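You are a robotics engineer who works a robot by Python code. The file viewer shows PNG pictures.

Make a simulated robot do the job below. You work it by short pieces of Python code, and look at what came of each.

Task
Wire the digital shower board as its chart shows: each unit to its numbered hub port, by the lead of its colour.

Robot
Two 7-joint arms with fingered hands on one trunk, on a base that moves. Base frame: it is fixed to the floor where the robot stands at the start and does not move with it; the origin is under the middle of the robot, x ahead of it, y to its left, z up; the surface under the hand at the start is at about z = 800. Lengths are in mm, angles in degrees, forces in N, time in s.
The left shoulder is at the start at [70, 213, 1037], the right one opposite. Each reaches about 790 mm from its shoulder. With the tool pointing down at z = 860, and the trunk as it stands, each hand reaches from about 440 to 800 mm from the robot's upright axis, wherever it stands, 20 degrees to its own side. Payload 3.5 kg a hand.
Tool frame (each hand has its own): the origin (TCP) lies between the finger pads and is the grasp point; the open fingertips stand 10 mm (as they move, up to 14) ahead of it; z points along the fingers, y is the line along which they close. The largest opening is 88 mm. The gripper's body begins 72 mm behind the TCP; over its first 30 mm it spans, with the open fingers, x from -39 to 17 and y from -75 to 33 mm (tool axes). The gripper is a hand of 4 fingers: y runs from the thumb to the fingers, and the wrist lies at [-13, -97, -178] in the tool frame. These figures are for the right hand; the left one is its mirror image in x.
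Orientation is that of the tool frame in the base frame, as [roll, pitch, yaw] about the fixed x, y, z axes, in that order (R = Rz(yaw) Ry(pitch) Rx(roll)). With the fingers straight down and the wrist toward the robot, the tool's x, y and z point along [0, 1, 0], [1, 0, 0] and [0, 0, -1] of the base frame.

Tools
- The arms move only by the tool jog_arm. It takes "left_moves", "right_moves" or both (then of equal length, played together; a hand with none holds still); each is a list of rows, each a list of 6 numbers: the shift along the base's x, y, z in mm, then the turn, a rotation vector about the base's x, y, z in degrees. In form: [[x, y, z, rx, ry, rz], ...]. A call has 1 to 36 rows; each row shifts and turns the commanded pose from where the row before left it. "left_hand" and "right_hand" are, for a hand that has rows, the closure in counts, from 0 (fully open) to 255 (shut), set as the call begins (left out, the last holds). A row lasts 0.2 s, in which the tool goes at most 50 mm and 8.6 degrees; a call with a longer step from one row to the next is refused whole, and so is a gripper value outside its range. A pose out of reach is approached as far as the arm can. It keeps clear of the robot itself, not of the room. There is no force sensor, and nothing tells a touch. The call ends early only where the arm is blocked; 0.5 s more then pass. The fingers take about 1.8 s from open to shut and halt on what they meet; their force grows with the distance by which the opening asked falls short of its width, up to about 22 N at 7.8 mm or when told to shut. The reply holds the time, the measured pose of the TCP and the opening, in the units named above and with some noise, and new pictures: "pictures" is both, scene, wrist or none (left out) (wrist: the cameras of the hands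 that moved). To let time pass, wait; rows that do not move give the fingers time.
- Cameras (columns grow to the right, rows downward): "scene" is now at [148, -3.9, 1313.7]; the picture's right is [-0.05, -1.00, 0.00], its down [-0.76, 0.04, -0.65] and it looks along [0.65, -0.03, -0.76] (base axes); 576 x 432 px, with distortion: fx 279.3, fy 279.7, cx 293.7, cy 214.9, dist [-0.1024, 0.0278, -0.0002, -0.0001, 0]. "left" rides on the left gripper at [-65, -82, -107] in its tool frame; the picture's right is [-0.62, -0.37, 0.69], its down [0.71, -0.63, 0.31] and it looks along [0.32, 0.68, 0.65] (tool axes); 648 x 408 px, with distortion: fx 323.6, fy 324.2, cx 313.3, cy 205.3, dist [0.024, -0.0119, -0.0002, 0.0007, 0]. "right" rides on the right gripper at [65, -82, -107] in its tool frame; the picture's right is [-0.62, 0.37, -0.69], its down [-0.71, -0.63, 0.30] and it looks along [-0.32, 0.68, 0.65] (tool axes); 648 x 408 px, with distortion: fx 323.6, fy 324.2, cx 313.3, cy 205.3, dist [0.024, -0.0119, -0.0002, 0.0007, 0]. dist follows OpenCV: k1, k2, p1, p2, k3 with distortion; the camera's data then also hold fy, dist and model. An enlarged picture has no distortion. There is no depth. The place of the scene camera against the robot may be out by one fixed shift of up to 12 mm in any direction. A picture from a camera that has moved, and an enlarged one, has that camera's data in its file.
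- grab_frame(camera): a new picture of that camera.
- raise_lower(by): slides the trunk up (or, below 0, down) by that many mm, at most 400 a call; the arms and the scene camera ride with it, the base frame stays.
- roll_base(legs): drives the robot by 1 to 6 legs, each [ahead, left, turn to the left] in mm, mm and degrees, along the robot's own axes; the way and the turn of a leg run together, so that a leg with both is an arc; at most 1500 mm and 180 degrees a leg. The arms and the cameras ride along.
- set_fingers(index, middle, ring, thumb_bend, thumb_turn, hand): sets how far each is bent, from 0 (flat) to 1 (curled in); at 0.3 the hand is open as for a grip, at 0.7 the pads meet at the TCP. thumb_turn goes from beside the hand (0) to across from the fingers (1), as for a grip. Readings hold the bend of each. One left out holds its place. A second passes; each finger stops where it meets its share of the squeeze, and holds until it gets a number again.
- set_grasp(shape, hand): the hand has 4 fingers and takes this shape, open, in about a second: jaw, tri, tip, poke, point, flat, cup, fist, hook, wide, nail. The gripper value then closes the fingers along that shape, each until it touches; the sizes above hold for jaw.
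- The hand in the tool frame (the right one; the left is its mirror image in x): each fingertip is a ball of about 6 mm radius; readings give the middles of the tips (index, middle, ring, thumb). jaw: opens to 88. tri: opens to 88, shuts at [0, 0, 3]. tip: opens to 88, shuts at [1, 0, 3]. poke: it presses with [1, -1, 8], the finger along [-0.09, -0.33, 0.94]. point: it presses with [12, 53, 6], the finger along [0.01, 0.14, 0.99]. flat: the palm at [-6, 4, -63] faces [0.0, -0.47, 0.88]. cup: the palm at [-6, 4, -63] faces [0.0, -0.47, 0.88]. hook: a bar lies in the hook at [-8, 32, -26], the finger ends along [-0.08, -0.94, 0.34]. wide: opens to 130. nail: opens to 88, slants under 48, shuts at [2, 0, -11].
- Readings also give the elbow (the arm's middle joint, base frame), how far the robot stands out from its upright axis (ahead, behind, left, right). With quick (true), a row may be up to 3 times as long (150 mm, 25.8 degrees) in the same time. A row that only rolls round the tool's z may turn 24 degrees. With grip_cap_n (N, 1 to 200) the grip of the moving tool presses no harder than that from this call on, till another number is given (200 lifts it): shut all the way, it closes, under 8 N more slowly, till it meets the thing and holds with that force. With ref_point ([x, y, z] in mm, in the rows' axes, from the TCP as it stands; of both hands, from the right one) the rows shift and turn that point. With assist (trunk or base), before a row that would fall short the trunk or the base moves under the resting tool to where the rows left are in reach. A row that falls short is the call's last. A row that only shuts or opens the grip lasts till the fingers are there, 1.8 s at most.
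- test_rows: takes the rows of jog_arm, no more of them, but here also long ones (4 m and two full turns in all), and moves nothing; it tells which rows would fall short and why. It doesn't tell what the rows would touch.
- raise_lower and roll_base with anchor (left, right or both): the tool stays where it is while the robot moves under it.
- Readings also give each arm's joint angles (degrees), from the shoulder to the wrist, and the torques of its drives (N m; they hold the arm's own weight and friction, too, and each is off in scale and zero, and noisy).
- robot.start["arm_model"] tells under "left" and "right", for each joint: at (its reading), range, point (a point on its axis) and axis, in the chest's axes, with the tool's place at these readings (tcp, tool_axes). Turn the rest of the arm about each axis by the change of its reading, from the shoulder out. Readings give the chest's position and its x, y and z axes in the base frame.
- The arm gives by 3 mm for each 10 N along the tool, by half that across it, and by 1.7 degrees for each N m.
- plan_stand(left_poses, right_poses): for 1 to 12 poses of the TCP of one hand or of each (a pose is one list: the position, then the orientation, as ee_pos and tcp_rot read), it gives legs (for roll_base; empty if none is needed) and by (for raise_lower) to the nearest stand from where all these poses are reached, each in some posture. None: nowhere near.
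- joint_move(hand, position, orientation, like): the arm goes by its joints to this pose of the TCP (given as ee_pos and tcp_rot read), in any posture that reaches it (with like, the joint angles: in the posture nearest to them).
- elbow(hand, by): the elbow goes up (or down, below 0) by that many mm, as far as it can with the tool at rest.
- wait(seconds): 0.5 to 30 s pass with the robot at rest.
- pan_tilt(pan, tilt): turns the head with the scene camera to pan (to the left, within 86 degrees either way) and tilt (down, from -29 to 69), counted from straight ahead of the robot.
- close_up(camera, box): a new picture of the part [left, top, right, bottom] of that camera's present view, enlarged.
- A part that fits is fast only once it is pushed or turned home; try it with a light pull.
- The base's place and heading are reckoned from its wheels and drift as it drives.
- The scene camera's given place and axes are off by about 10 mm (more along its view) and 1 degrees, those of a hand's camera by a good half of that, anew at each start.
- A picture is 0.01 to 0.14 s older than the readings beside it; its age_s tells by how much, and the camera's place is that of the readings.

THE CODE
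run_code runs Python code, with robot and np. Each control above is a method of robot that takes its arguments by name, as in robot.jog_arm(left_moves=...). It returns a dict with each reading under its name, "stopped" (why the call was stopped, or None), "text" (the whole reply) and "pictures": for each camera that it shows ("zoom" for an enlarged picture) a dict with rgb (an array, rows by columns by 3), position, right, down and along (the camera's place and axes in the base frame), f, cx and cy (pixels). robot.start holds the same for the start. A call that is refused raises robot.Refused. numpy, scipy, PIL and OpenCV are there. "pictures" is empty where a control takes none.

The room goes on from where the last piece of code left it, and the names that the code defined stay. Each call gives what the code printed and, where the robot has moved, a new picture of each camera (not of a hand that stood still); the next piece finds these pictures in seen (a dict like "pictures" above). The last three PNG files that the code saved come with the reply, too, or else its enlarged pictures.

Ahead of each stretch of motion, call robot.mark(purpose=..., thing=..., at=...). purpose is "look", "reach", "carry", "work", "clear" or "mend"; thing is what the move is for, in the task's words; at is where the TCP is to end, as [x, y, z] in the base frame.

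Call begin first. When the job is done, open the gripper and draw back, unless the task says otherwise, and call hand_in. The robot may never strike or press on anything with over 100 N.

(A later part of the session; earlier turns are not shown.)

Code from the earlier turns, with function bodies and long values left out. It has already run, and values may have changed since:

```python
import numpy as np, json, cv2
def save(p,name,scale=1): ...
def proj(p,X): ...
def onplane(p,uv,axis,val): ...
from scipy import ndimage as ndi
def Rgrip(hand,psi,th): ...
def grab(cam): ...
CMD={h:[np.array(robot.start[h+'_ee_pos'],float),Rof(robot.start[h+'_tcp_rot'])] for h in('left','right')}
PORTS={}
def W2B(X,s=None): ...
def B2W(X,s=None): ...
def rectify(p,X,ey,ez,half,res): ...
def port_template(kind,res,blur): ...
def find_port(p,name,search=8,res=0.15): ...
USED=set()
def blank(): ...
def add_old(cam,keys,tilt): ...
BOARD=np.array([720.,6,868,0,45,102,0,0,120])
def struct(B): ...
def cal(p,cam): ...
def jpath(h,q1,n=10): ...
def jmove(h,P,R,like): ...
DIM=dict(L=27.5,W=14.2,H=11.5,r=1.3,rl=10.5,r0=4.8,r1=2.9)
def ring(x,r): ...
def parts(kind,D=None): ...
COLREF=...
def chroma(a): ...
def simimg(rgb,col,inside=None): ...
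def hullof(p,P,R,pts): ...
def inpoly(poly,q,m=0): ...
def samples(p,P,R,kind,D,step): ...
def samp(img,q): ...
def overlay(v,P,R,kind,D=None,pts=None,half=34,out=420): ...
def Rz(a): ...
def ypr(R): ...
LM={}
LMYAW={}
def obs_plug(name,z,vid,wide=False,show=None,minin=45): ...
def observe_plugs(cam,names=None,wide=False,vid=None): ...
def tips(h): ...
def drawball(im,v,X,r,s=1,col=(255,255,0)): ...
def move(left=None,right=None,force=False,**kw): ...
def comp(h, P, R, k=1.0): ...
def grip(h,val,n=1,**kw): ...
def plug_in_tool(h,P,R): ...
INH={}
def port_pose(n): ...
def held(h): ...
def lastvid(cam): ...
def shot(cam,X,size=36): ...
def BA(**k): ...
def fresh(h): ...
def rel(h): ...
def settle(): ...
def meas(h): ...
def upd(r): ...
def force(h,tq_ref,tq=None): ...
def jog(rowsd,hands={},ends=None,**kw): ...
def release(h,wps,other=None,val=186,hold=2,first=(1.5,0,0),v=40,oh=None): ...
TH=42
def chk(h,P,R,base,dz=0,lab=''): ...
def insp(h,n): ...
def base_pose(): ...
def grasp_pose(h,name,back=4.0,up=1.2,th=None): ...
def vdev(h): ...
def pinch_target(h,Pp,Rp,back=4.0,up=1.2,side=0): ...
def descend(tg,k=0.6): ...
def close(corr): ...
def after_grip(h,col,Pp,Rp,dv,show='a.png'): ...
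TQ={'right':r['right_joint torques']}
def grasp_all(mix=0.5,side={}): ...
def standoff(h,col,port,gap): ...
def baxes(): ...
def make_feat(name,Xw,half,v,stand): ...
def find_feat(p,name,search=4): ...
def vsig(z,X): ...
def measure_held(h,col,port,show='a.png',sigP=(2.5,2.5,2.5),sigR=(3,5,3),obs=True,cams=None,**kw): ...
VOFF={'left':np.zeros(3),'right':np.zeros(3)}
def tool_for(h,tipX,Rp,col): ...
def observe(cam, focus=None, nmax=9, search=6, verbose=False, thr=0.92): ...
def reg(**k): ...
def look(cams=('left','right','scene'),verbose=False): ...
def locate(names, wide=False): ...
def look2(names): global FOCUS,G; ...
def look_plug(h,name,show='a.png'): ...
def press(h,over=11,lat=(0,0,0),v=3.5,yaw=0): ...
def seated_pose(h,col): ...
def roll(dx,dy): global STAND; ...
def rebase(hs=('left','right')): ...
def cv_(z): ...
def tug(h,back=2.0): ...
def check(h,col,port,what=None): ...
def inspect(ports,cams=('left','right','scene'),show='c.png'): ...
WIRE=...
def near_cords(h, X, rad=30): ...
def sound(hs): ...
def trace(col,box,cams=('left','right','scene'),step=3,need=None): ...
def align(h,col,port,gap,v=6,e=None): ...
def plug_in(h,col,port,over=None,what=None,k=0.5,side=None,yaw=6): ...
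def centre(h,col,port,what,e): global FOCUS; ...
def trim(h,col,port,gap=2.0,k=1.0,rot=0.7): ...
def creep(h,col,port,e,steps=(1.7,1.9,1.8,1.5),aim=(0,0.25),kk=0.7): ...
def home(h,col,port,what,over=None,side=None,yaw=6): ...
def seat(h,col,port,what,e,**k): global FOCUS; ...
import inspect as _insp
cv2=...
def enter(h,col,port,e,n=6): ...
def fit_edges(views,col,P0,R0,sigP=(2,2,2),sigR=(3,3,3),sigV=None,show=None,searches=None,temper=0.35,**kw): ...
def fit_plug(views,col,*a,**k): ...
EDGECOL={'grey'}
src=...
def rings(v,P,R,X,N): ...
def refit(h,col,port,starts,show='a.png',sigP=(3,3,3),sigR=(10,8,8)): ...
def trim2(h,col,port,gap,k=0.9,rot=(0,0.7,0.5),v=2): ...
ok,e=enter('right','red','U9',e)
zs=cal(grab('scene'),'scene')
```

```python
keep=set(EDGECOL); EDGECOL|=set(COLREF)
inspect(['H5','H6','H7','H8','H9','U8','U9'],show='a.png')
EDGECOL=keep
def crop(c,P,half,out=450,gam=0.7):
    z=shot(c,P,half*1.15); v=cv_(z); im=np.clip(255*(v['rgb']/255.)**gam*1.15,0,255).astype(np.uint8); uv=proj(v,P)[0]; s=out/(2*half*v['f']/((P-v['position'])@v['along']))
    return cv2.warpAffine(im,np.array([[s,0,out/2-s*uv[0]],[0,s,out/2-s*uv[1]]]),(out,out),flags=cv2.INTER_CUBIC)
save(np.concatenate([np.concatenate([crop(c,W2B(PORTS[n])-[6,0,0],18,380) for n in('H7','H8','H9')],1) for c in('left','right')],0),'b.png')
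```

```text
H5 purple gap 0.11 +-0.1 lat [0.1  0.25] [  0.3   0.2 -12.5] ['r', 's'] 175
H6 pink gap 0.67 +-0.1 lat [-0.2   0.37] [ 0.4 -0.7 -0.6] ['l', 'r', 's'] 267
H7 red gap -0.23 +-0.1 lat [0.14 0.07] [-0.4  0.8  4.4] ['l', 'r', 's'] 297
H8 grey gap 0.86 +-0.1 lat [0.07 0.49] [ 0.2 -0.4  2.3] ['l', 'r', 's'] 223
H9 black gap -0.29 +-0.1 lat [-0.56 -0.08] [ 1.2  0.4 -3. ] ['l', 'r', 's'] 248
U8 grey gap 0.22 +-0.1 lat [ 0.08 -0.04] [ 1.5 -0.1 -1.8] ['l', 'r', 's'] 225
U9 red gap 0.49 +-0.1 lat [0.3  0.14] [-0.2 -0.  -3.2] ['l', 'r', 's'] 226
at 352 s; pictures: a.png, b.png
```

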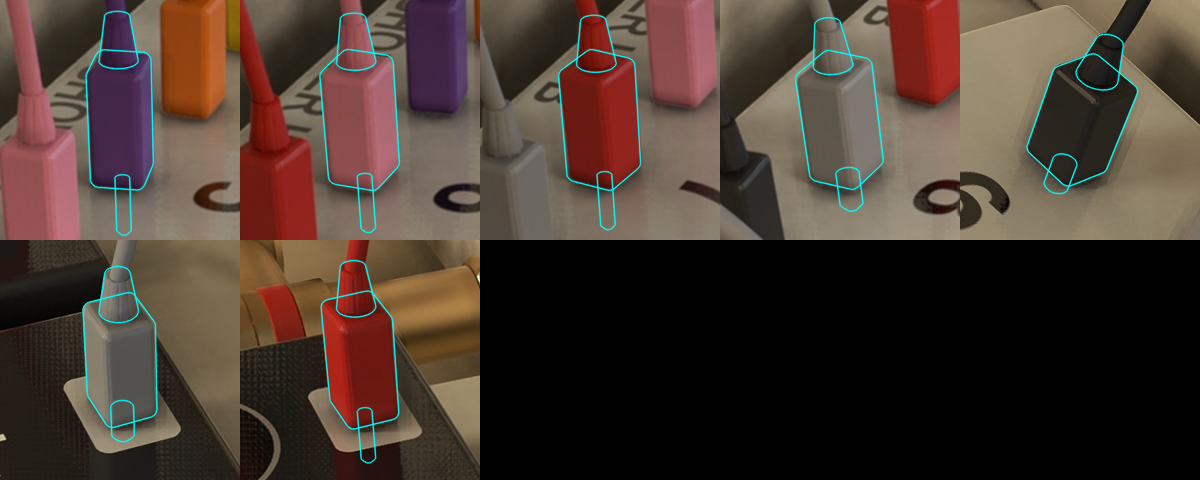

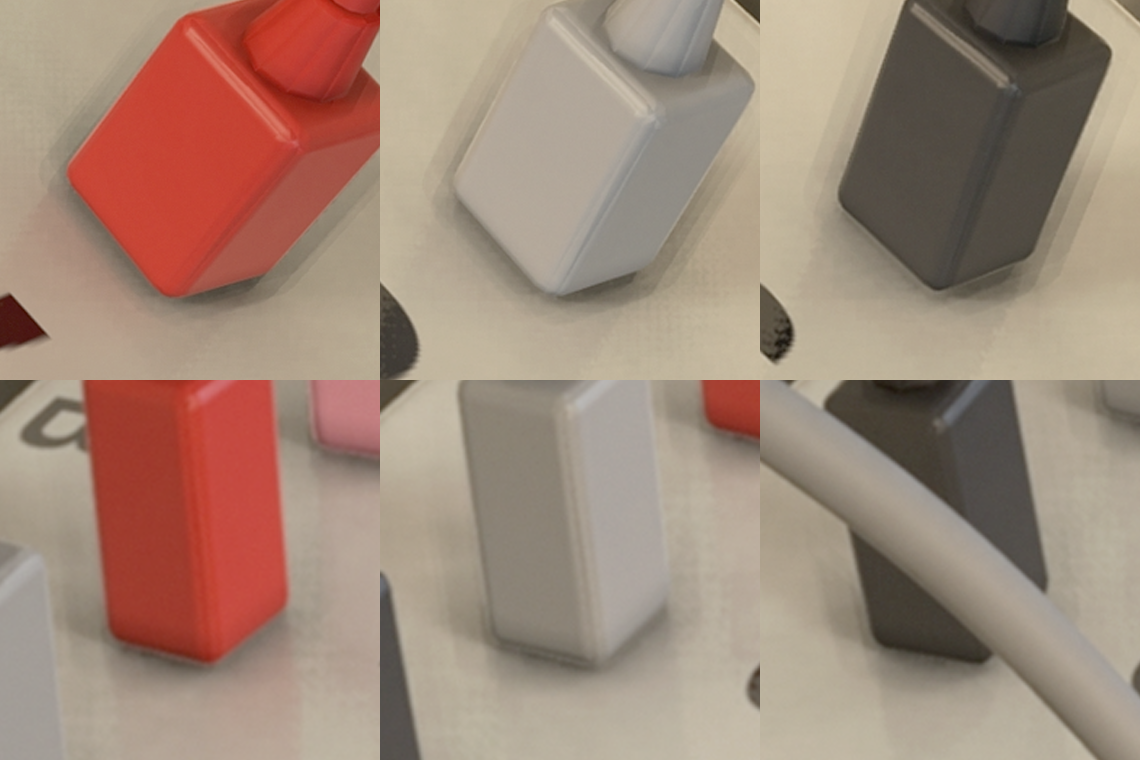

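```python
print({n:PORTS[n].round(2).tolist() for n in PORTS}, BOARD)
def gapfit(n,cams,free=False):
    col=WIRE[n]; X,Rp=port_pose(n); P=X-Rp[:,0]*DIM['L']/2
    zs=[shot(c,P,34) for c in cams]; Pf,Rf,info=fit_edges([cv_(z) for z in zs],col,P,Rp,sigP=(2,0.15,0.15),sigR=(8,1.5,1.5),sigV=[0.1]*len(zs))
    return round(-((Pf-P)@Rp)[0],2),info['inl']
for n in ('H6','H7','H8','H9'):
    print(n,[(c,gapfit(n,c)) for c in (['left'],['right'],['scene'])])
```

```text
{'H1': [714.33, 179.92, 871.27], 'U1': [714.87, 399.87, 989.36], 'H2': [714.21, 134.87, 871.26], 'U2': [714.6, 299.87, 989.32], 'H3': [714.07, 89.88, 871.28], 'U3': [714.33, 199.88, 989.32], 'H4': [713.99, 44.87, 871.28], 'U4': [714.07, 99.83, 989.3], 'H5': [713.8, -0.14, 871.25], 'U5': [713.84, -0.16, 989.27], 'H6': [713.75, -45.16, 871.26], 'U6': [713.61, -100.19, 989.27], 'H7': [713.57, -90.17, 871.22], 'U7': [713.31, -200.25, 989.24], 'H8': [713.47, -135.15, 871.21], 'U8': [713.05, -300.26, 989.24], 'H9': [713.41, -180.24, 871.25], 'U9': [712.78, -400.24, 989.23]} [713.84  -0.15 871.26  -0.    45.01 100.02  -0.01  -0.02 118.02]
H6 [(['left'], (np.float64(0.15), 107)), (['right'], (np.float64(-0.17), 89)), (['scene'], (np.float64(0.35), 71))]
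H7 [(['left'], (np.float64(-0.43), 100)), (['right'], (np.float64(0.07), 111)), (['scene'], (np.float64(0.02), 90))]
H8 [(['left'], (np.float64(-0.24), 90)), (['right'], (np.float64(0.79), 76)), (['scene'], (np.float64(0.55), 58))]
H9 [(['left'], (np.float64(0.23), 101)), (['right'], (np.float64(-0.26), 90)), (['scene'], (np.float64(-0.14), 80))]
at 352 s; pictures: 7378_zoom.png, 7380_zoom.png, 7382_zoom.png
```

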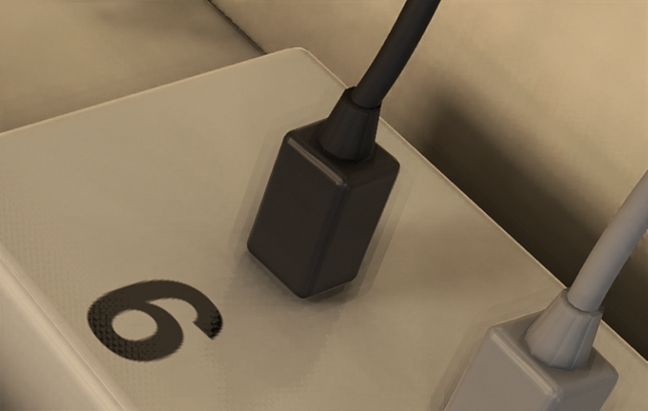

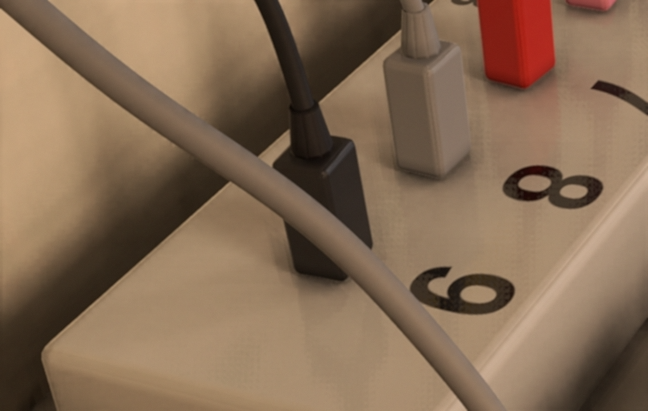

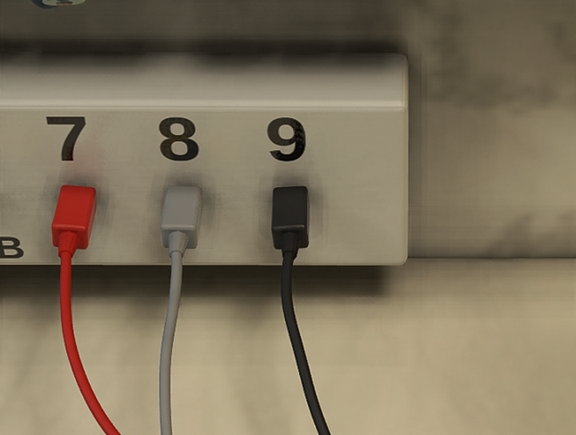

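```python
zs=cal(grab('scene'),'scene')
for n,uv,yw in (('blackL',(179,281),30),('purpleL',(18,285),90),('yellowL',(5,253),100)):
    X=B2W(onplane(zs,np.array(uv,float),2,805.7)); print(n,X); LM[n]=np.array(X).ravel(); LMYAW[n]=yw
locate(['blackL'],wide=True); locate(['blackL'])
z=shot('scene',W2B(LM['blackL']),90); save(z['rgb'],'a.png')
print(LM['blackL'],LMYAW['blackL'])
v=cv_(z); 
for c in ('purple','pink','green'):
    print(c,trace(c,[(440,620),(-80,160),(798,900)],cams=('right','scene'),step=3))
```

```text
blackL [[511.24  12.81 805.7 ]]
purpleL [[492.79 383.75 805.7 ]]
yellowL [[585.02 486.63 805.7 ]]
blackL ok 101 moved [1.32 2.97] yaw 33.9
blackL ok 105 moved [0.   0.06] yaw 33.8
[512.56  15.85 805.7 ] 34.02922134537408
purple [[585.   4. 842.]]
pink [[610. -47. 881.]
 [592. -40. 870.]
 [588. -33. 851.]
 [608.   0. 853.]
 [609. -32. 849.]
 [592.   5. 843.]
 [590. -23. 836.]
 [616. -24. 841.]
 [580. -11. 825.]
 [611.  14. 821.]
 [595.  20. 811.]
 [609.  26. 808.]
 [589.  30. 801.]]
green [[586.  41. 842.]]
at 352 s; pictures: c.png, a.png
```

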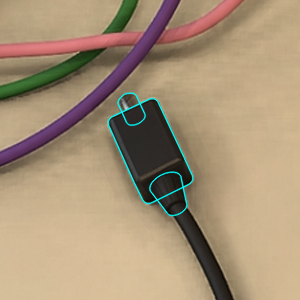

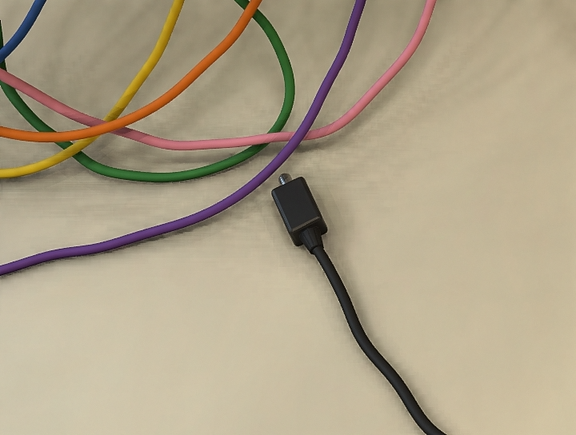

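```python
for b in [(2,-236),(5,-120),(5,-70),(5,-20),(20,-70)]:
    chk('left',*grasp_pose('left','blackL'),b,lab='blackL'); chk('left',*insp('left','U5'),b,lab='U5')
    chk('left',*grasp_pose('left','purpleL'),b,lab='purpleL'); chk('left',*insp('left','U7'),b,lab='U7')
    chk('left',*grasp_pose('left','yellowL'),b,lab='yellowL'); chk('left',*insp('left','U6'),b,lab='U6'); print()
```

```text
blackL left (2, -236) 0 [(16, [121, 63, 40, 128, 19, 35, -118], [212, 231, 1097])]
U5 left (2, -236) 0 [(47, [123, 31, 35, 57, -1, -46, -119], [303, 115, 1162])]
purpleL left (2, -236) 0 [(42, [128, 81, 38, 91, 37, 34, -107], [136, 265, 1058])]
U7 left (2, -236) 0 [(36, [121, 13, 47, 60, 10, -29, -112], [332, 22, 1173])]
yellowL left (2, -236) 0 [(23, [95, 40, 1, 25, 12, -15, -56], [301, 165, 1028])]
U6 left (2, -236) 0 [(46, [124, 24, 42, 63, 5, -35, -116], [315, 78, 1174])]

blackL left (5, -120) 0 [(16, [116, 34, 49, 128, 36, 47, -83], [313, 241, 1135])]
U5 left (5, -120) 0 [(46, [124, 23, 43, 64, 7, -33, -116], [319, 189, 1176])]
purpleL left (5, -120) 0 [(32, [138, 28, -10, 111, 23, 33, -46], [269, 237, 1209])]
U7 left (5, -120) 0 [(19, [117, -4, 51, 45, 16, -29, -107], [345, 47, 1154])]
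yellowL left (5, -120) 0 [(52, [118, 35, 3, 67, 28, 10, -54], [304, 259, 1126])]
U6 left (5, -120) 0 [(34, [121, 11, 48, 60, 11, -28, -111], [336, 129, 1174])]

blackL left (5, -70) 0 [(20, [115, 22, 54, 124, 46, 47, -68], [339, 229, 1142])]
U5 left (5, -70) 0 [(40, [123, 17, 46, 63, 9, -30, -114], [328, 211, 1176])]
purpleL left (5, -70) 0 [(28, [136, 32, 5, 116, 41, 36, -39], [271, 295, 1199])]
U7 left (5, -70) 0 [(7, [113, -16, 44, 29, 12, -35, -99], [339, 41, 1127])]
yellowL left (5, -70) 0 [(50, [120, 31, 5, 75, 34, 14, -48], [311, 290, 1142])]
U6 left (5, -70) 0 [(27, [119, 4, 51, 54, 14, -27, -109], [342, 141, 1166])]

blackL left (5, -20) 0 [(26, [114, 10, 58, 118, 54, 45, -57], [351, 221, 1143])]
U5 left (5, -20) 0 [(34, [121, 11, 48, 60, 11, -28, -111], [336, 229, 1173])]
purpleL left (5, -20) 0 [(25, [133, 22, 11, 119, 50, 34, -24], [297, 299, 1204])]
U7 left (5, -20) 0 []
yellowL left (5, -20) 0 [(45, [121, 24, 6, 82, 39, 15, -40], [321, 310, 1154])]
U6 left (5, -20) 0 [(18, [117, -5, 51, 45, 16, -29, -107], [345, 147, 1153])]

blackL left (20, -70) 0 [(17, [116, 20, 53, 127, 49, 49, -62], [354, 221, 1149])]
U5 left (20, -70) 0 [(43, [125, 20, 47, 69, 11, -27, -114], [335, 224, 1184])]
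purpleL left (20, -70) 0 [(25, [137, 33, 4, 119, 42, 38, -38], [280, 299, 1203])]
U7 left (20, -70) 0 [(11, [116, -12, 52, 40, 18, -28, -105], [354, 60, 1147])]
yellowL left (20, -70) 0 [(47, [123, 32, 4, 80, 34, 16, -48], [317, 296, 1151])]
U6 left (20, -70) 0 [(30, [121, 7, 52, 61, 15, -24, -109], [352, 154, 1176])]
at 352 s; pictures: none, as the robot has not moved
```

```python
P,R=grasp_pose('left','blackL')
robot.mark(purpose='reach',thing='black lead, plug for the power pack',at=[float(x) for x in P.round()])
roll(0,102); rebase(); locate(['blackL'])
P,R=grasp_pose('left','blackL')
path=[(P+[0,-8,170],Rgrip('left',24,TH)),(P+[-3,-2,90],R),(P+[0,0,28],R)]
r=move(left=path,test=True)
if 'short' not in r['text']:
    move(left=path); EDGECOL.add('black'); look2({'left':'blackL'})
```

```text
base [   4.4 -129.8   -0. ] None
view 431 scene d4 d6 d3 d7 U6 d8 i6 U7 d9 t2 t0 n5 d1 n6 i7 n7 n8
reg: chi 0.21 max 0.5 stand [ 2.25 -3.7 ] -0.23 | s 17 [-0.   0.  -0.3] [-0.02 -0.02  0.  ]
blackL ok 92 moved [-0.    0.07] yaw 33.7
8 rows: every row is in reach
left fingertips at the last pose, as now bent (base frame): [[520.0, -4.0, 834.0], [490.0, 1.0, 872.0], [493.0, 6.0, 887.0], [501.0, 27.0, 835.0]]
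left P [508.92  11.44 836.53] err [-0.79  1.82 -0.81] rot err [ 0.38  0.72 -1.23] open 22.9 q [135.6, 23.9, 29.1, 130.8, 20.0, 40.0, -77.9] elbow [285.7, 190.0, 1216.4]
t 355.5 base [4.4, -129.8, -0.0] chest [7.2, -129.9, 1036.8] stopped None
reg: chi 0.34 max 1.5 stand [ 1.99 -3.45] -0.24 | l 4 [ 0.7 -0.2  0.4] [-0.04 -0.03  0.06] s 15 [-0.6  0.  -0.3] [-0.02 -0.03  0.01]
blackL d [ 1.04 -0.17 -0.13] yaw [33.18  0.6   0.5 ] n 99 102 off [ 0.06 -0.01]
at 356 s; pictures: scene, right, left, c.png, a.png
```

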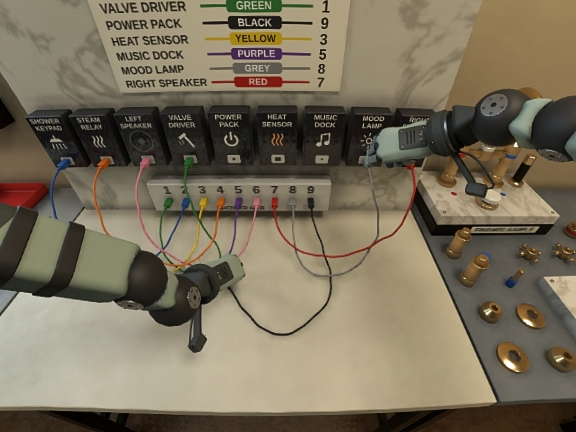

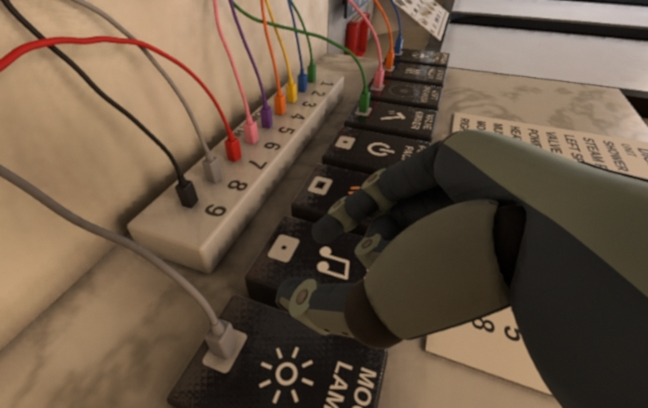

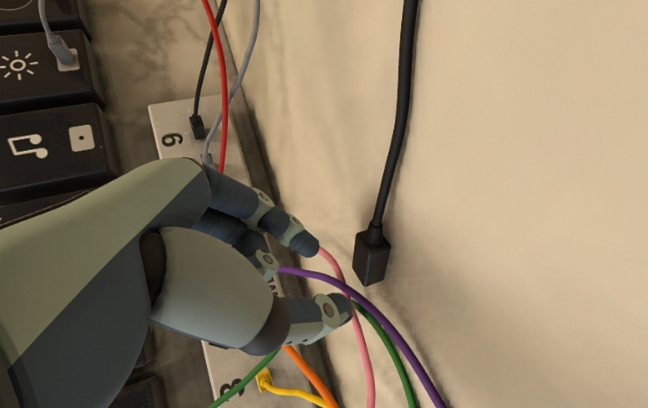

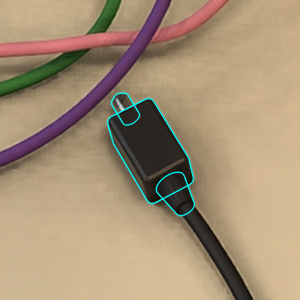

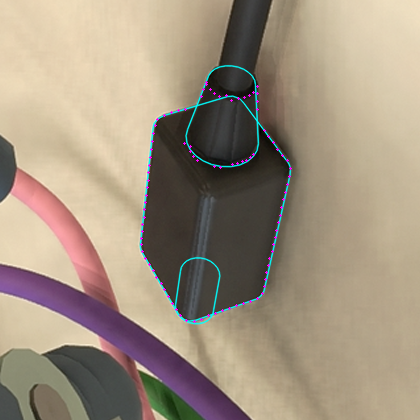

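```python
def dmask(v,col):
    a=v['rgb'].astype(np.float32); ch=chroma(a); c0=chroma(COLREF[col]); ct=chroma((190,175,148)); ax=c0-ct; n=np.linalg.norm(ax); ax/=n
    u=(ch-ct)@ax/n; w=np.abs((ch-ct)@np.array([-ax[1],ax[0]]))/n; m=(u>0.5)&(w<0.12+0.3*np.clip(u,0,1.2)); return ndi.distance_transform_edt(~m)
zl=grab('left'); zl['cam']='left'; zl['vid']=lastvid('left'); vl=cv_(zl)
g=np.stack(np.meshgrid(np.arange(470,570,1.5),np.arange(-20,110,1.5),np.arange(800,850,1.5),indexing='ij'),-1).reshape(-1,3); ok=np.ones(len(g),bool)
for vv in (v,vl):
    D=dmask(vv,'purple'); uv=proj(vv,g); H,W=D.shape; i=(uv[:,0]>=0)&(uv[:,0]<W-1)&(uv[:,1]>=0)&(uv[:,1]<H-1); d=np.full(len(g),9.); d[i]=D[uv[i,1].round().astype(int),uv[i,0].round().astype(int)]; ok&=d<0.5
pts=g[ok]; Pp,Rp=G['left'][:2]; q=(pts-Pp)@Rz(ypr(Rp)[0])
for y in range(-20,60,8): 
    m=abs(q[:,1]-y)<2
    if m.any(): print(y,q[m].mean(0).round(1))
```

```text
-20 [ 30.3 -20.   22. ]
-12 [ 19.5 -12.1  24.6]
-4 [16.4 -4.2 20.6]
4 [21.7  4.1  9.8]
12 [20.3 12.   7. ]
20 [18.6 20.   5.4]
28 [19.2 28.1  3. ]
36 [19.9 36.   1.7]
44 [21.8 44.   0.1]
52 [23.9 51.9 -0.8]
at 356 s; pictures: none, as the robot has not moved
```

```python
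ok=grasp_all(); print(ok,sound(['left'])); VOFF['left']=np.zeros(3)
```

```text
left off target [-0.11  0.44 -0.91]
left closed 9.0 [-1.1, 10.8, 2.7] [0.7, -10.9, 2.0]
left in tool: before [ 1.85 -1.03  6.48] fit [2.58 0.54 6.78] ypr [31.33  0.07  3.8 ] 61 97
True True
at 358 s; pictures: scene, left, a.png
```

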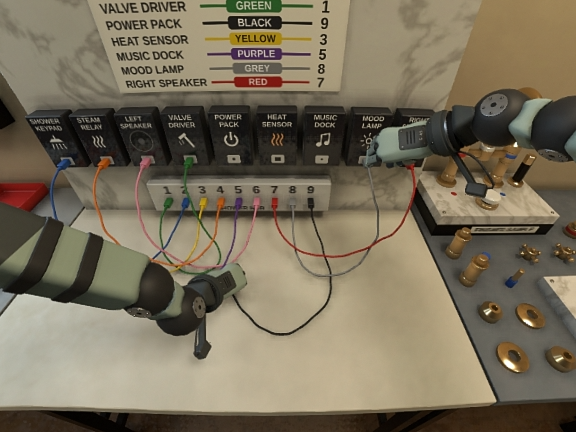

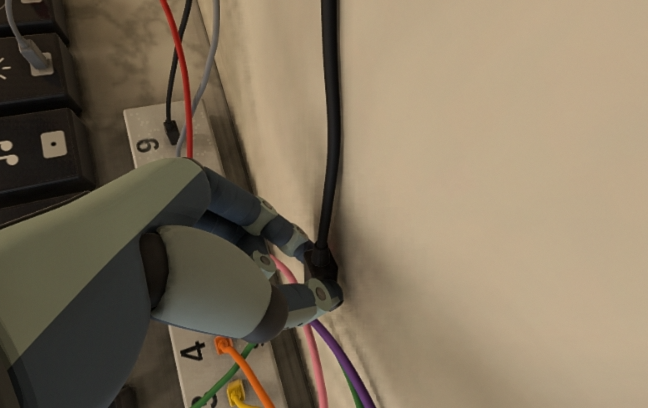

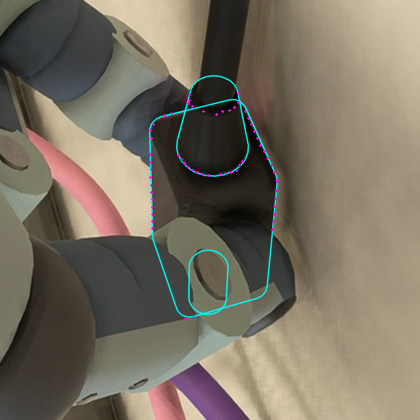

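```python
Ps,Rs=standoff('left','black','U5',14); P0=CMD['left'][0]; d=Rz(33)[:,0]
robot.mark(purpose='carry',thing='black lead, plug to the power pack',at=[float(x) for x in Ps.round()])
path=[(P0-d*20+[0,0,5],None),(P0-d*24+[0,0,50],None),(np.array([520,-10,960.]),Rgrip('left',14,TH)),(Ps+[-45,-2,4],Rs),(Ps,Rs)]
move(left=path,v=32,rad=20)
FOCUS=[W2B(PORTS['U5'])]
EDGECOL.discard('black'); e=measure_held('left','black','U5',sigP=(2,2,2),sigR=(4,6,3),show='b.png')
EDGECOL.add('black'); e=measure_held('left','black','U5',sigP=(1.5,1.5,1.5),sigR=(4,4,3),obs=False)
```

```text
left P [672.93  -2.44 994.2 ] err [1.01 0.25 1.64] rot err [ 0.57  0.24 -0.8 ] open 8.8 q [131.5, 28.7, 36.5, 78.3, 0.6, -27.8, -111.6] elbow [292.3, 206.9, 1195.3]
t 361.3 base [4.4, -129.8, -0.0] chest [7.5, -129.8, 1037.3] stopped None
reg: chi 0.41 max 1.7 stand [ 2.41 -3.54] -0.28 | l 8 [-0.8  0.  -0. ] [0.09 0.1  0.  ] r 10 [ 0.3 -0.6 -0.4] [0.01 0.02 0.03] s 10 [-0.2  0.3 -0.2] [-0.02 -0.03 -0.02]
black U5 TIP [-13.47  -1.91   0.11] ypr [-2.1  0.6 -0.4] in tool [2.3 1.8 8.2] chg [-0.3  1.3  1.4] n 16 29 sd [0.7 0.4 0.3 1.5 1.1 1. ] sv [0.2 0.2 0.3] off [-0.  0.  0. -0.  0.  0.]
black U5 TIP [-15.34  -1.9    4.  ] ypr [-5.3 -5.3 -2.5] in tool [2.  0.6 6. ] chg [-0.2 -1.2 -2.3] n 109 316 sd [0.  0.1 0.  0.2 0.1 0.1] sv [0.2 0.2 0.3] off [-0.1 -0.  -0.1 -0.  -0.2 -0. ]
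at 362 s; pictures: scene, left, b.png, a.png
```

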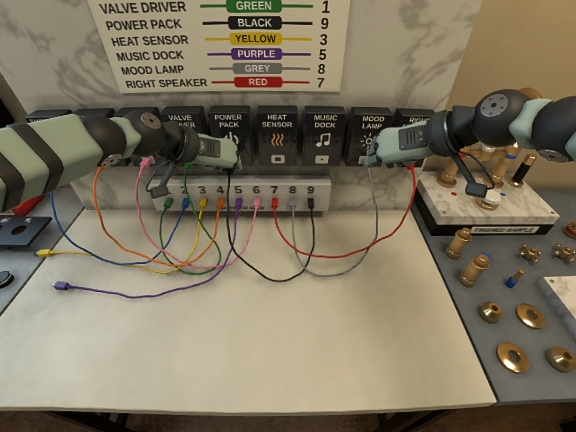

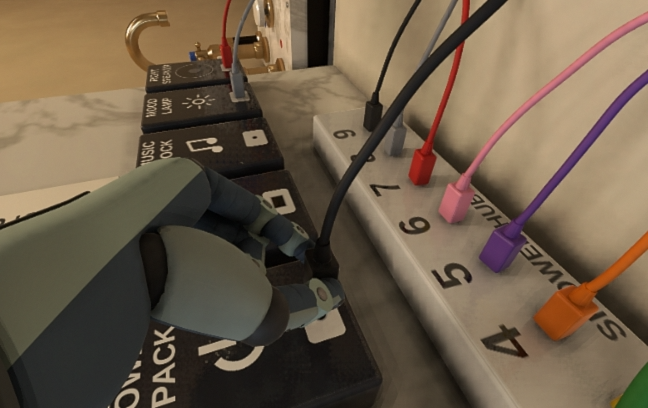

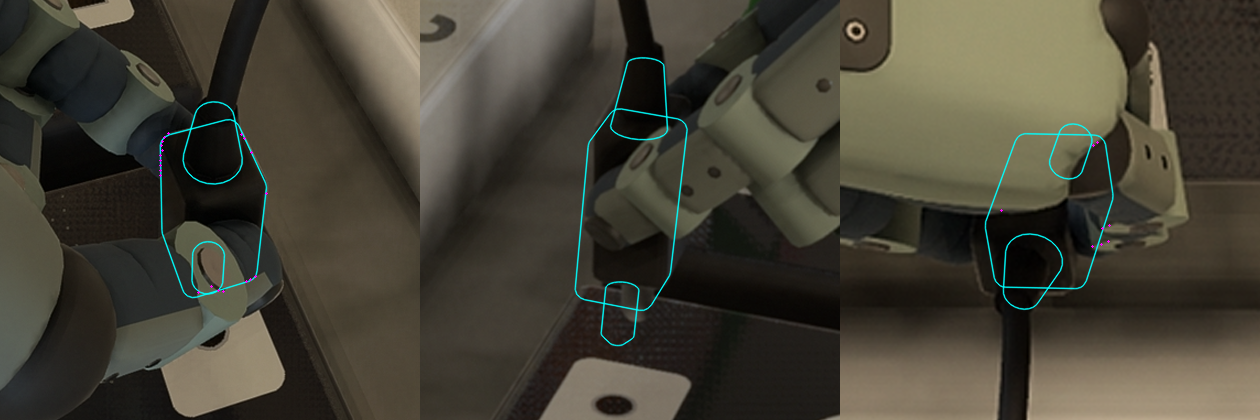

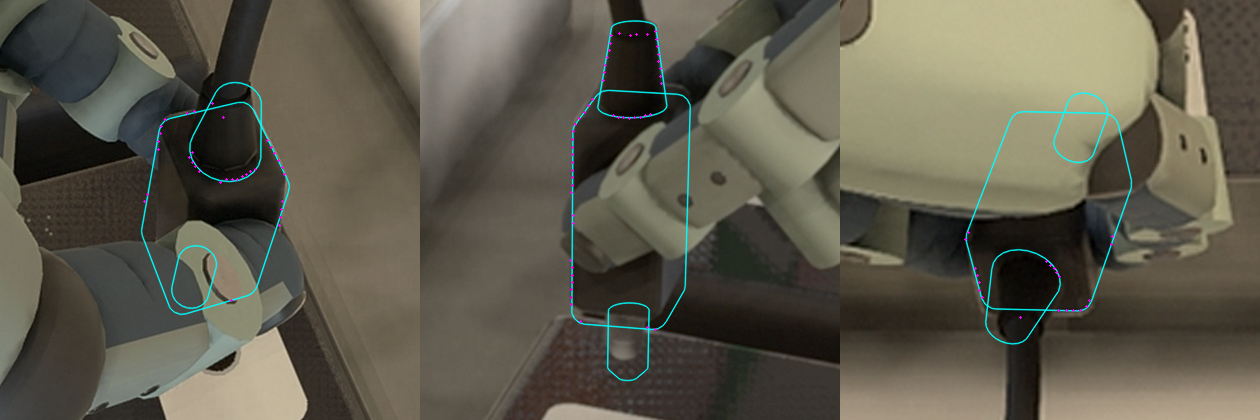

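```python
Pf,Rf,info=refit('left','black','U5',[((dx,0,0),(y,p,r)) for dx in (0,-1.5) for y in(0,5) for p in(-4,) for r in(-4,4)],sigP=(2,2,2),sigR=(6,5,4))
```

```text
(0, 0, 0) (0, -4, -4) -> [-0.3  1.  -0.1] [ 1.8 -3.4 -1.7] tip [-15.5   2.    3.1] 122
(0, 0, 0) (0, -4, 4) -> [-0.6  1.9 -0.1] [ 3.5 -3.1  3. ] tip [-15.9   3.6   3. ] 141
(0, 0, 0) (5, -4, -4) -> [-0.5  2.  -0.1] [ 4.2 -3.3  2.2] tip [-15.7   4.    3.1] 136
(0, 0, 0) (5, -4, 4) -> [-0.9  1.9 -0.2] [ 3.2 -3.1  2.6] tip [-16.1   3.5   2.9] 149
(-1.5, 0, 0) (0, -4, -4) -> [-1.1  1.1 -0.7] [ 3.1 -2.5 -3.3] tip [-16.3   2.6   2.1] 142
(-1.5, 0, 0) (0, -4, 4) -> [-1.   1.3 -0.2] [ 3.2 -3.3  3.1] tip [-16.2   2.9   2.9] 143
(-1.5, 0, 0) (5, -4, -4) -> [-0.5  2.1 -0.1] [ 4.3 -3.3  2.1] tip [-15.7   4.1   3.1] 143
(-1.5, 0, 0) (5, -4, 4) -> [-0.5  2.1 -0.1] [ 4.2 -3.4  2.6] tip [-15.8   4.    3.2] 143
at 362 s; pictures: a.png
```

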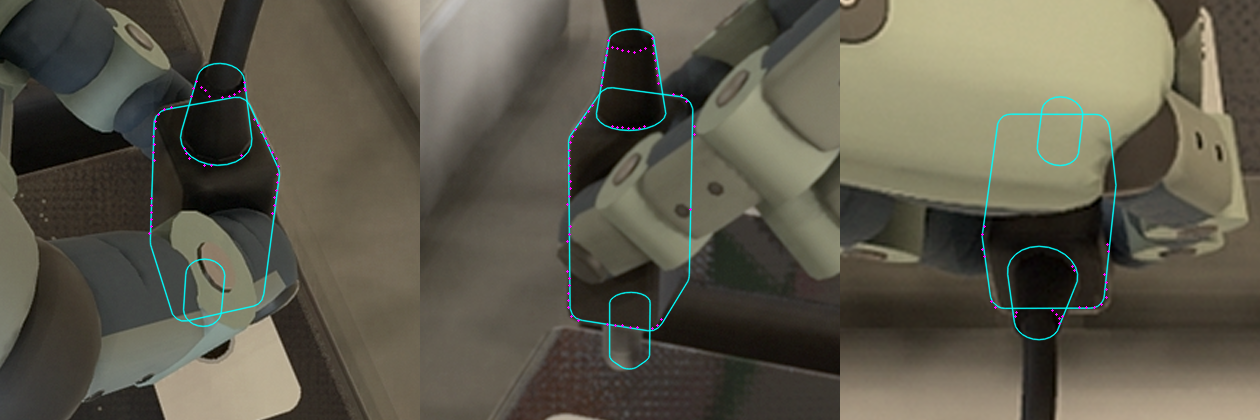

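```python
h='left'; VOFF[h]=vdev(h); INH[h]=plug_in_tool(h,Pf-VOFF[h],Rf)
src=src.replace("astype(np.float32)+15)","astype(np.float32)+(5 if col=='black' else 15))").replace("**0.8*3.4","**(0.55 if col=='black' else 0.8)*(14 if col=='black' else 3.4)"); exec(src)
robot.mark(purpose='work',thing='black lead, plug into the power pack',at=[float(x) for x in (W2B(PORTS['U5'])+[-20,0,4]).round()])
trim2('left','black','U5',5.0,k=1.0,rot=(0,0.8,0.8),v=4)
e=measure_held('left','black','U5',sigP=(1.2,1.2,1.2),sigR=(3,3,2))
```

```text
trim [10.7  -2.42 -1.81] [-0.    2.59 -3.34]
reg: chi 0.42 max 1.7 stand [ 2.34 -3.37] -0.28 | l 7 [ 0.2 -0.6  1.1] [ 0.06 -0.04  0.07] r 9 [ 0.2 -0.3 -0.2] [0.01 0.06 0.01] s 10 [-0.2  0.3 -0.1] [-0.01 -0.02 -0.01]
black U5 TIP [-5.69 -1.87 -0.91] ypr [-0.6 -0.6  2.2] in tool [ 2.  -1.2  5.4] chg [ 0.4  0.3 -0.2] n 159 315 sd [0.  0.  0.  0.2 0.1 0.1] sv [0.2 0.2 0.3] off [ 0.1  0.  -0.  -0.1  0.  -0.1]
at 364 s; pictures: scene, left, a.png
```

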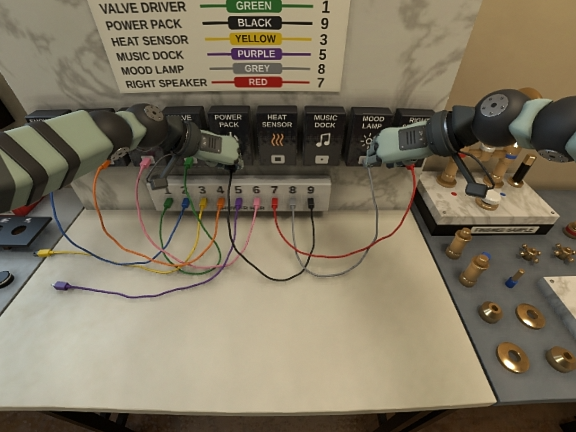

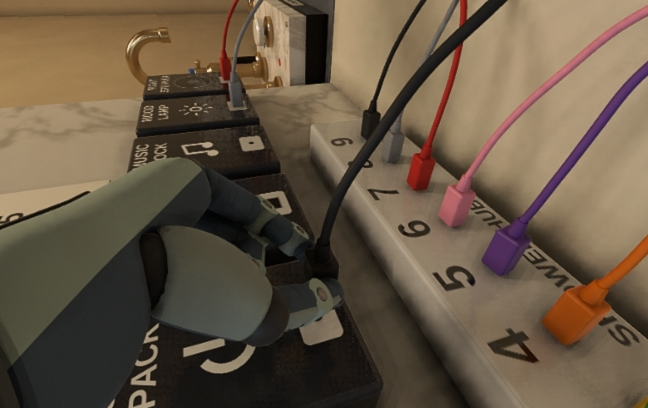

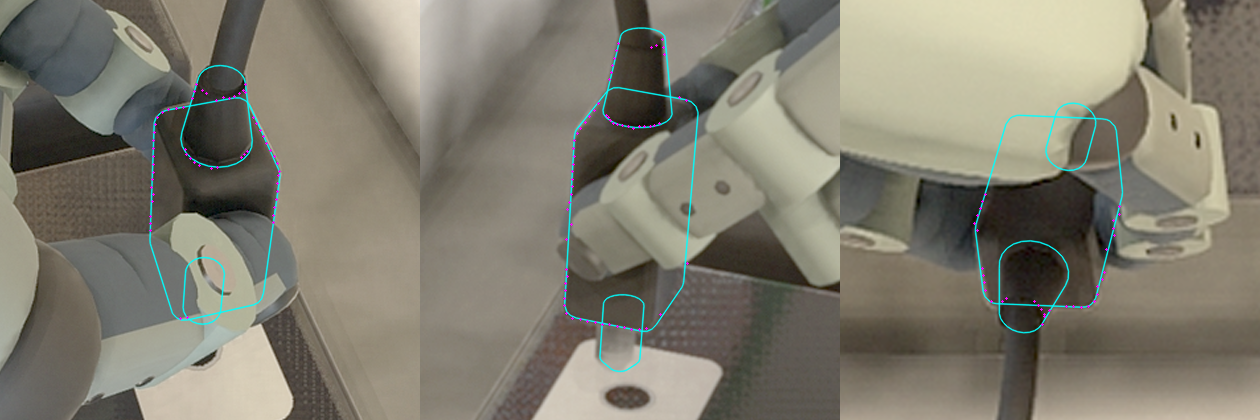

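```python
exec(_insp.getsource(enter).replace("sigR=(2,3,1))","sigP=(1.3,1.3,1.3),sigR=(2,3,1.5))"))
ok,e=enter('left','black','U5',e,n=1); print(ok)
```

```text
reg: chi 1.57 max 19.5 stand [ 2.34 -3.34] -0.28 | l 10 [-0.1 -0.2  0.8] [-0.04  0.08 -0.  ] r 9 [ 0.3 -0.2 -0.2] [0.   0.04 0.02] s 10 [-0.2  0.3 -0.2] [-0.01 -0.02 -0.01]
black U5 TIP [-2.15  0.22  0.24] ypr [-0.7 -0.7  2.2] in tool [ 1.5 -1.1  5.2] chg [-0.6  0.1 -0.2] n 164 315 sd [0.  0.  0.  0.2 0.1 0.1] sv [0.2 0.2 0.3] off [-0.1  0.1  0.1  0.1 -0.1  0.5]
False
at 365 s; pictures: scene, left, a.png
```

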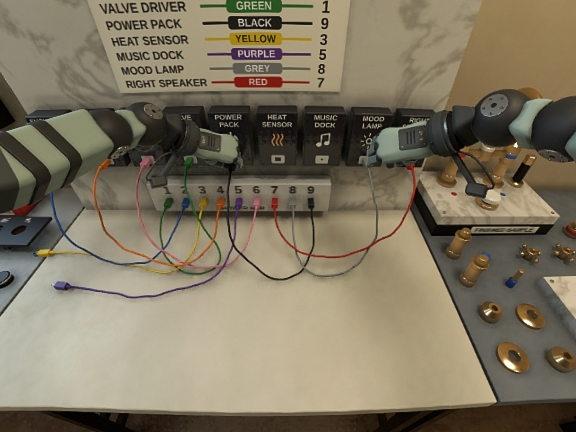

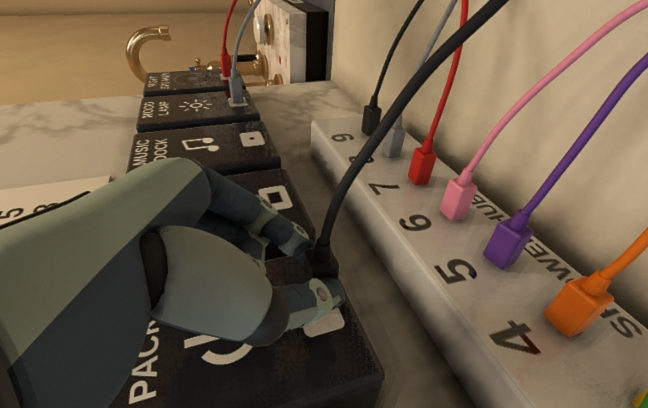

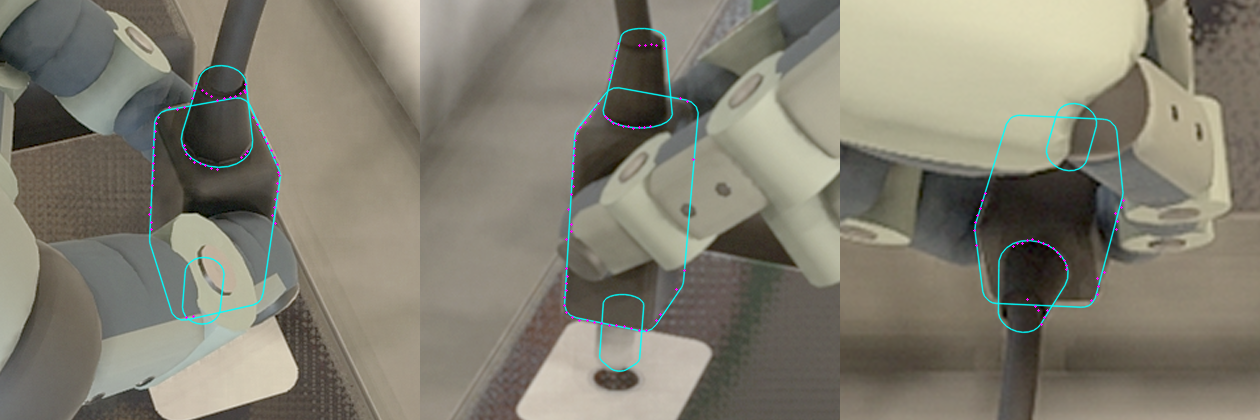

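```python
ok,e=enter('left','black','U5',e,n=2); print(ok)
```

```text
reg: chi 2.07 max 19.5 stand [ 2.46 -3.34] -0.29 | l 10 [-0.1  0.3  0.2] [0.07 0.07 0.  ] r 8 [ 0.1 -0.3 -0.2] [ 0.01  0.02 -0.  ] s 10 [-0.1  0.3 -0.2] [-0.01 -0.03 -0.01]
black U5 TIP [ 0.99 -0.09  0.71] ypr [ 0.2 -2.1  2.3] in tool [ 0.9 -0.9  5.1] chg [-0.5  0.2 -0.2] n 162 317 sd [0.  0.  0.  0.2 0.1 0.1] sv [0.2 0.2 0.3] off [-0.   0.1  0.2  0.   0.   0.5]
reg: chi 2.43 max 19.5 stand [ 2.28 -3.21] -0.27 | l 10 [ 0.6 -0.1  1. ] [-0.09  0.11 -0.01] r 8 [ 0.1 -0.3 -0.2] [0.01 0.02 0.02] s 10 [-0.2  0.3 -0.2] [-0.01 -0.02  0.  ]
black U5 TIP [2.48 0.08 0.92] ypr [ 0.4 -2.4 -0.1] in tool [ 0.8 -1.3  4.7] chg [-0.2 -0.4 -0.4] n 151 319 sd [0.  0.1 0.  0.2 0.1 0.1] sv [0.2 0.2 0.3] off [ 0.1  0.   0.1 -0.2  0.2 -0.1]
True
at 367 s; pictures: scene, left, a.png
```

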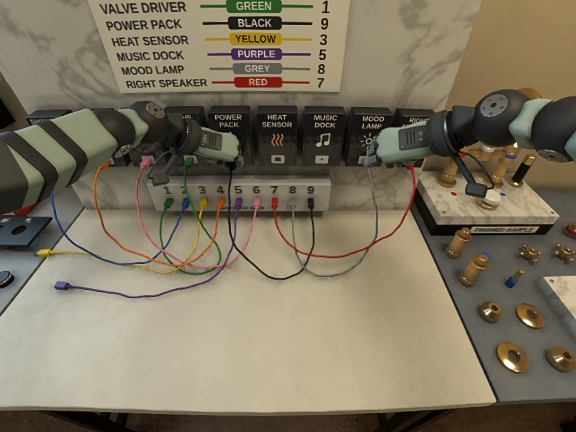

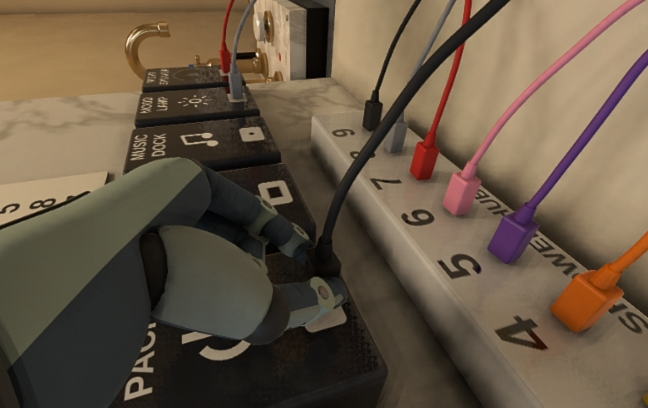

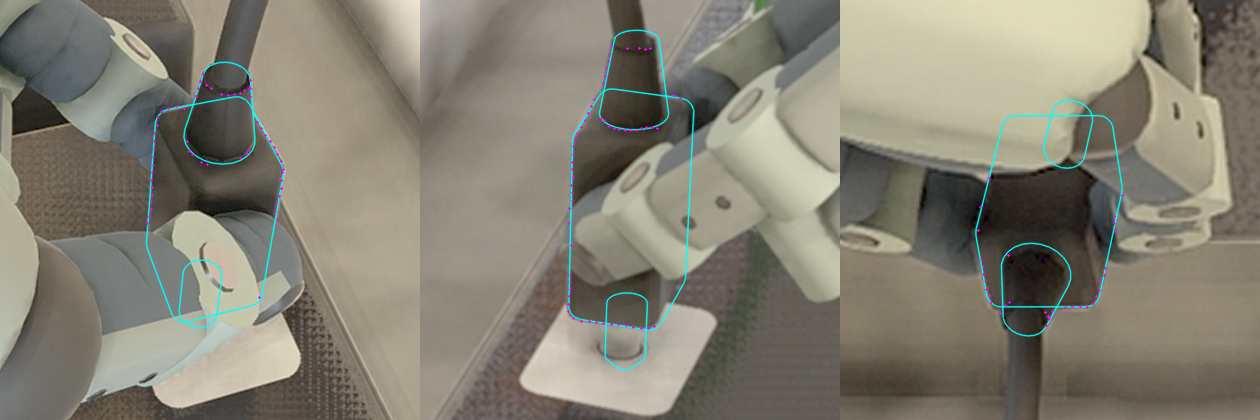

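```python
print(home('left','black','U5','the power pack',over=9.0,yaw=4)); inspect(['U5'])
```

```text
force [15.41  0.15  0.31] err [-7.04 -0.08  1.49] [-0.9, 10.1, 2.9] [-4.0, -11.0, 2.2]
reg: chi 3.04 max 25.0 stand [ 2.31 -3.21] -0.27 | l 9 [-0.4 -1.1  0.9] [0.03 0.08 0.08] r 7 [ 0.4  0.5 -0.4] [ 0.05  0.08 -0.03] s 8 [ 0.   0.2 -0.1] [-0.   -0.01  0.  ]
black U5 TIP [10.8  -1.35  1.67] ypr [-1.7 -2.2  0.2] in tool [-0.5 -0.7  4.5] chg [-1.3  0.6 -0.2] n 142 317 sd [0.1 0.1 0.1 0.2 0.1 0.1] sv [0.2 0.2 0.3] off [ 0.2 -0.1  0.2  0.1  0.  -0.1]
pull force [-1.79  0.49 -0.16] err [-0.84  0.23  0.  ]
reg: chi 2.65 max 25.0 stand [ 2.2  -3.32] -0.27 | l 9 [0.7 0.1 1. ] [-0.01  0.1   0.04] r 8 [-0.   0.5 -0.8] [-0.03 -0.01  0.07] s 8 [-0.2  0.1 -0. ] [-0.01  0.    0.01]
black U5 TIP [9.1  0.11 0.13] ypr [-1.4 -0.5 -4.3] in tool [ 1.3 -1.1  5.2] chg [ 1.8 -0.4  0.7] n 169 313 sd [0.1 0.1 0.1 0.2 0.1 0.1] sv [0.2 0.2 0.3] off [ 0.1 -0.   0.2  0.1  0.1  0.1]
HOLDS
True
U5 black gap 0.38 +-0.1 lat [ 0.51 -0.07] [-1.9 -0.4 -4.9] ['l', 'r', 's'] 178
at 370 s; pictures: scene, left, a.png, c.png
```

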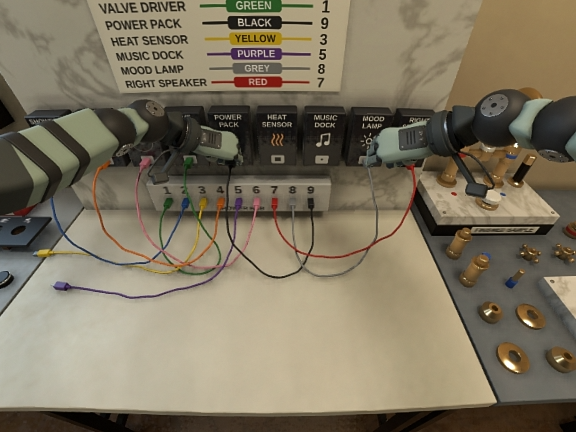

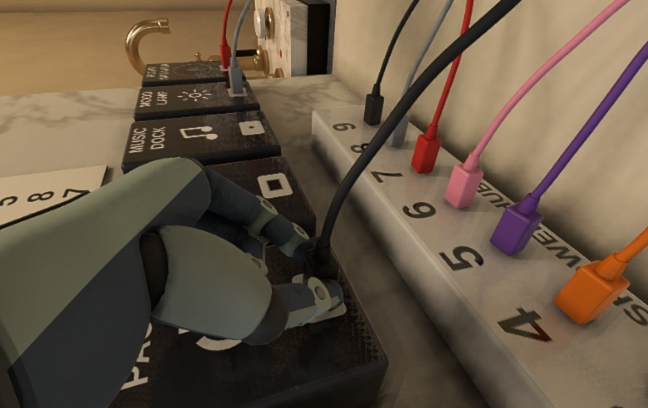

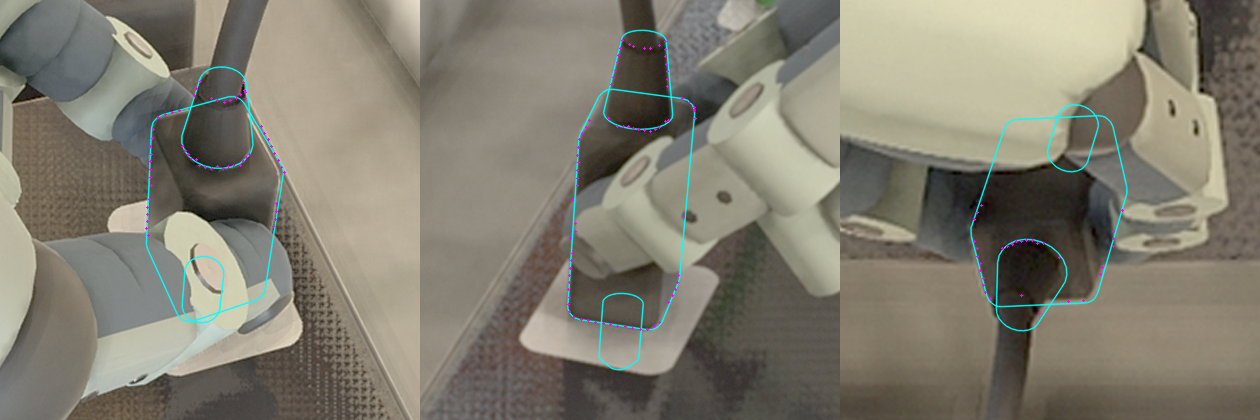

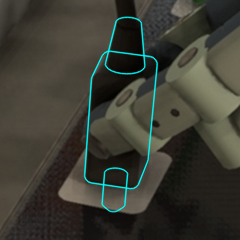

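```python
move(left=[(CMD['left'][0]-[1.6,0,0],None)],v=1.6,quiet=True); print(force('left',TQ['left']),meas('left')[0]-CMD['left'][0])
e=measure_held('left','black','U5',sigP=(1.5,1,1.5),sigR=(4,2,2)); inspect(['U5'])
```

```text
[-3.97  0.66 -0.19] [ 0.53  1.85 -0.01]
reg: chi 2.34 max 25.0 stand [ 2.09 -3.21] -0.26 | l 9 [ 0.3 -1.   0.4] [ 0.02  0.05 -0.01] r 8 [-0.1  0.5 -0.8] [-0.02 -0.01  0.09] s 8 [-0.2  0.2  0. ] [-0.    0.    0.01]
black U5 TIP [ 8.9  -0.25  0.24] ypr [-2.8 -1.3 -2.8] in tool [ 1.8 -0.8  5.2] chg [ 0.5  0.2 -0. ] n 171 311 sd [0.1 0.1 0.  0.2 0.1 0.1] sv [0.2 0.2 0.3] off [0.1 0.  0.2 0.  0.1 0.1]
U5 black gap 0.56 +-0.1 lat [ 0.79 -0.3 ] [-2.8 -1.4 -2.8] ['l', 'r', 's'] 163
at 370 s; pictures: scene, a.png, c.png
```

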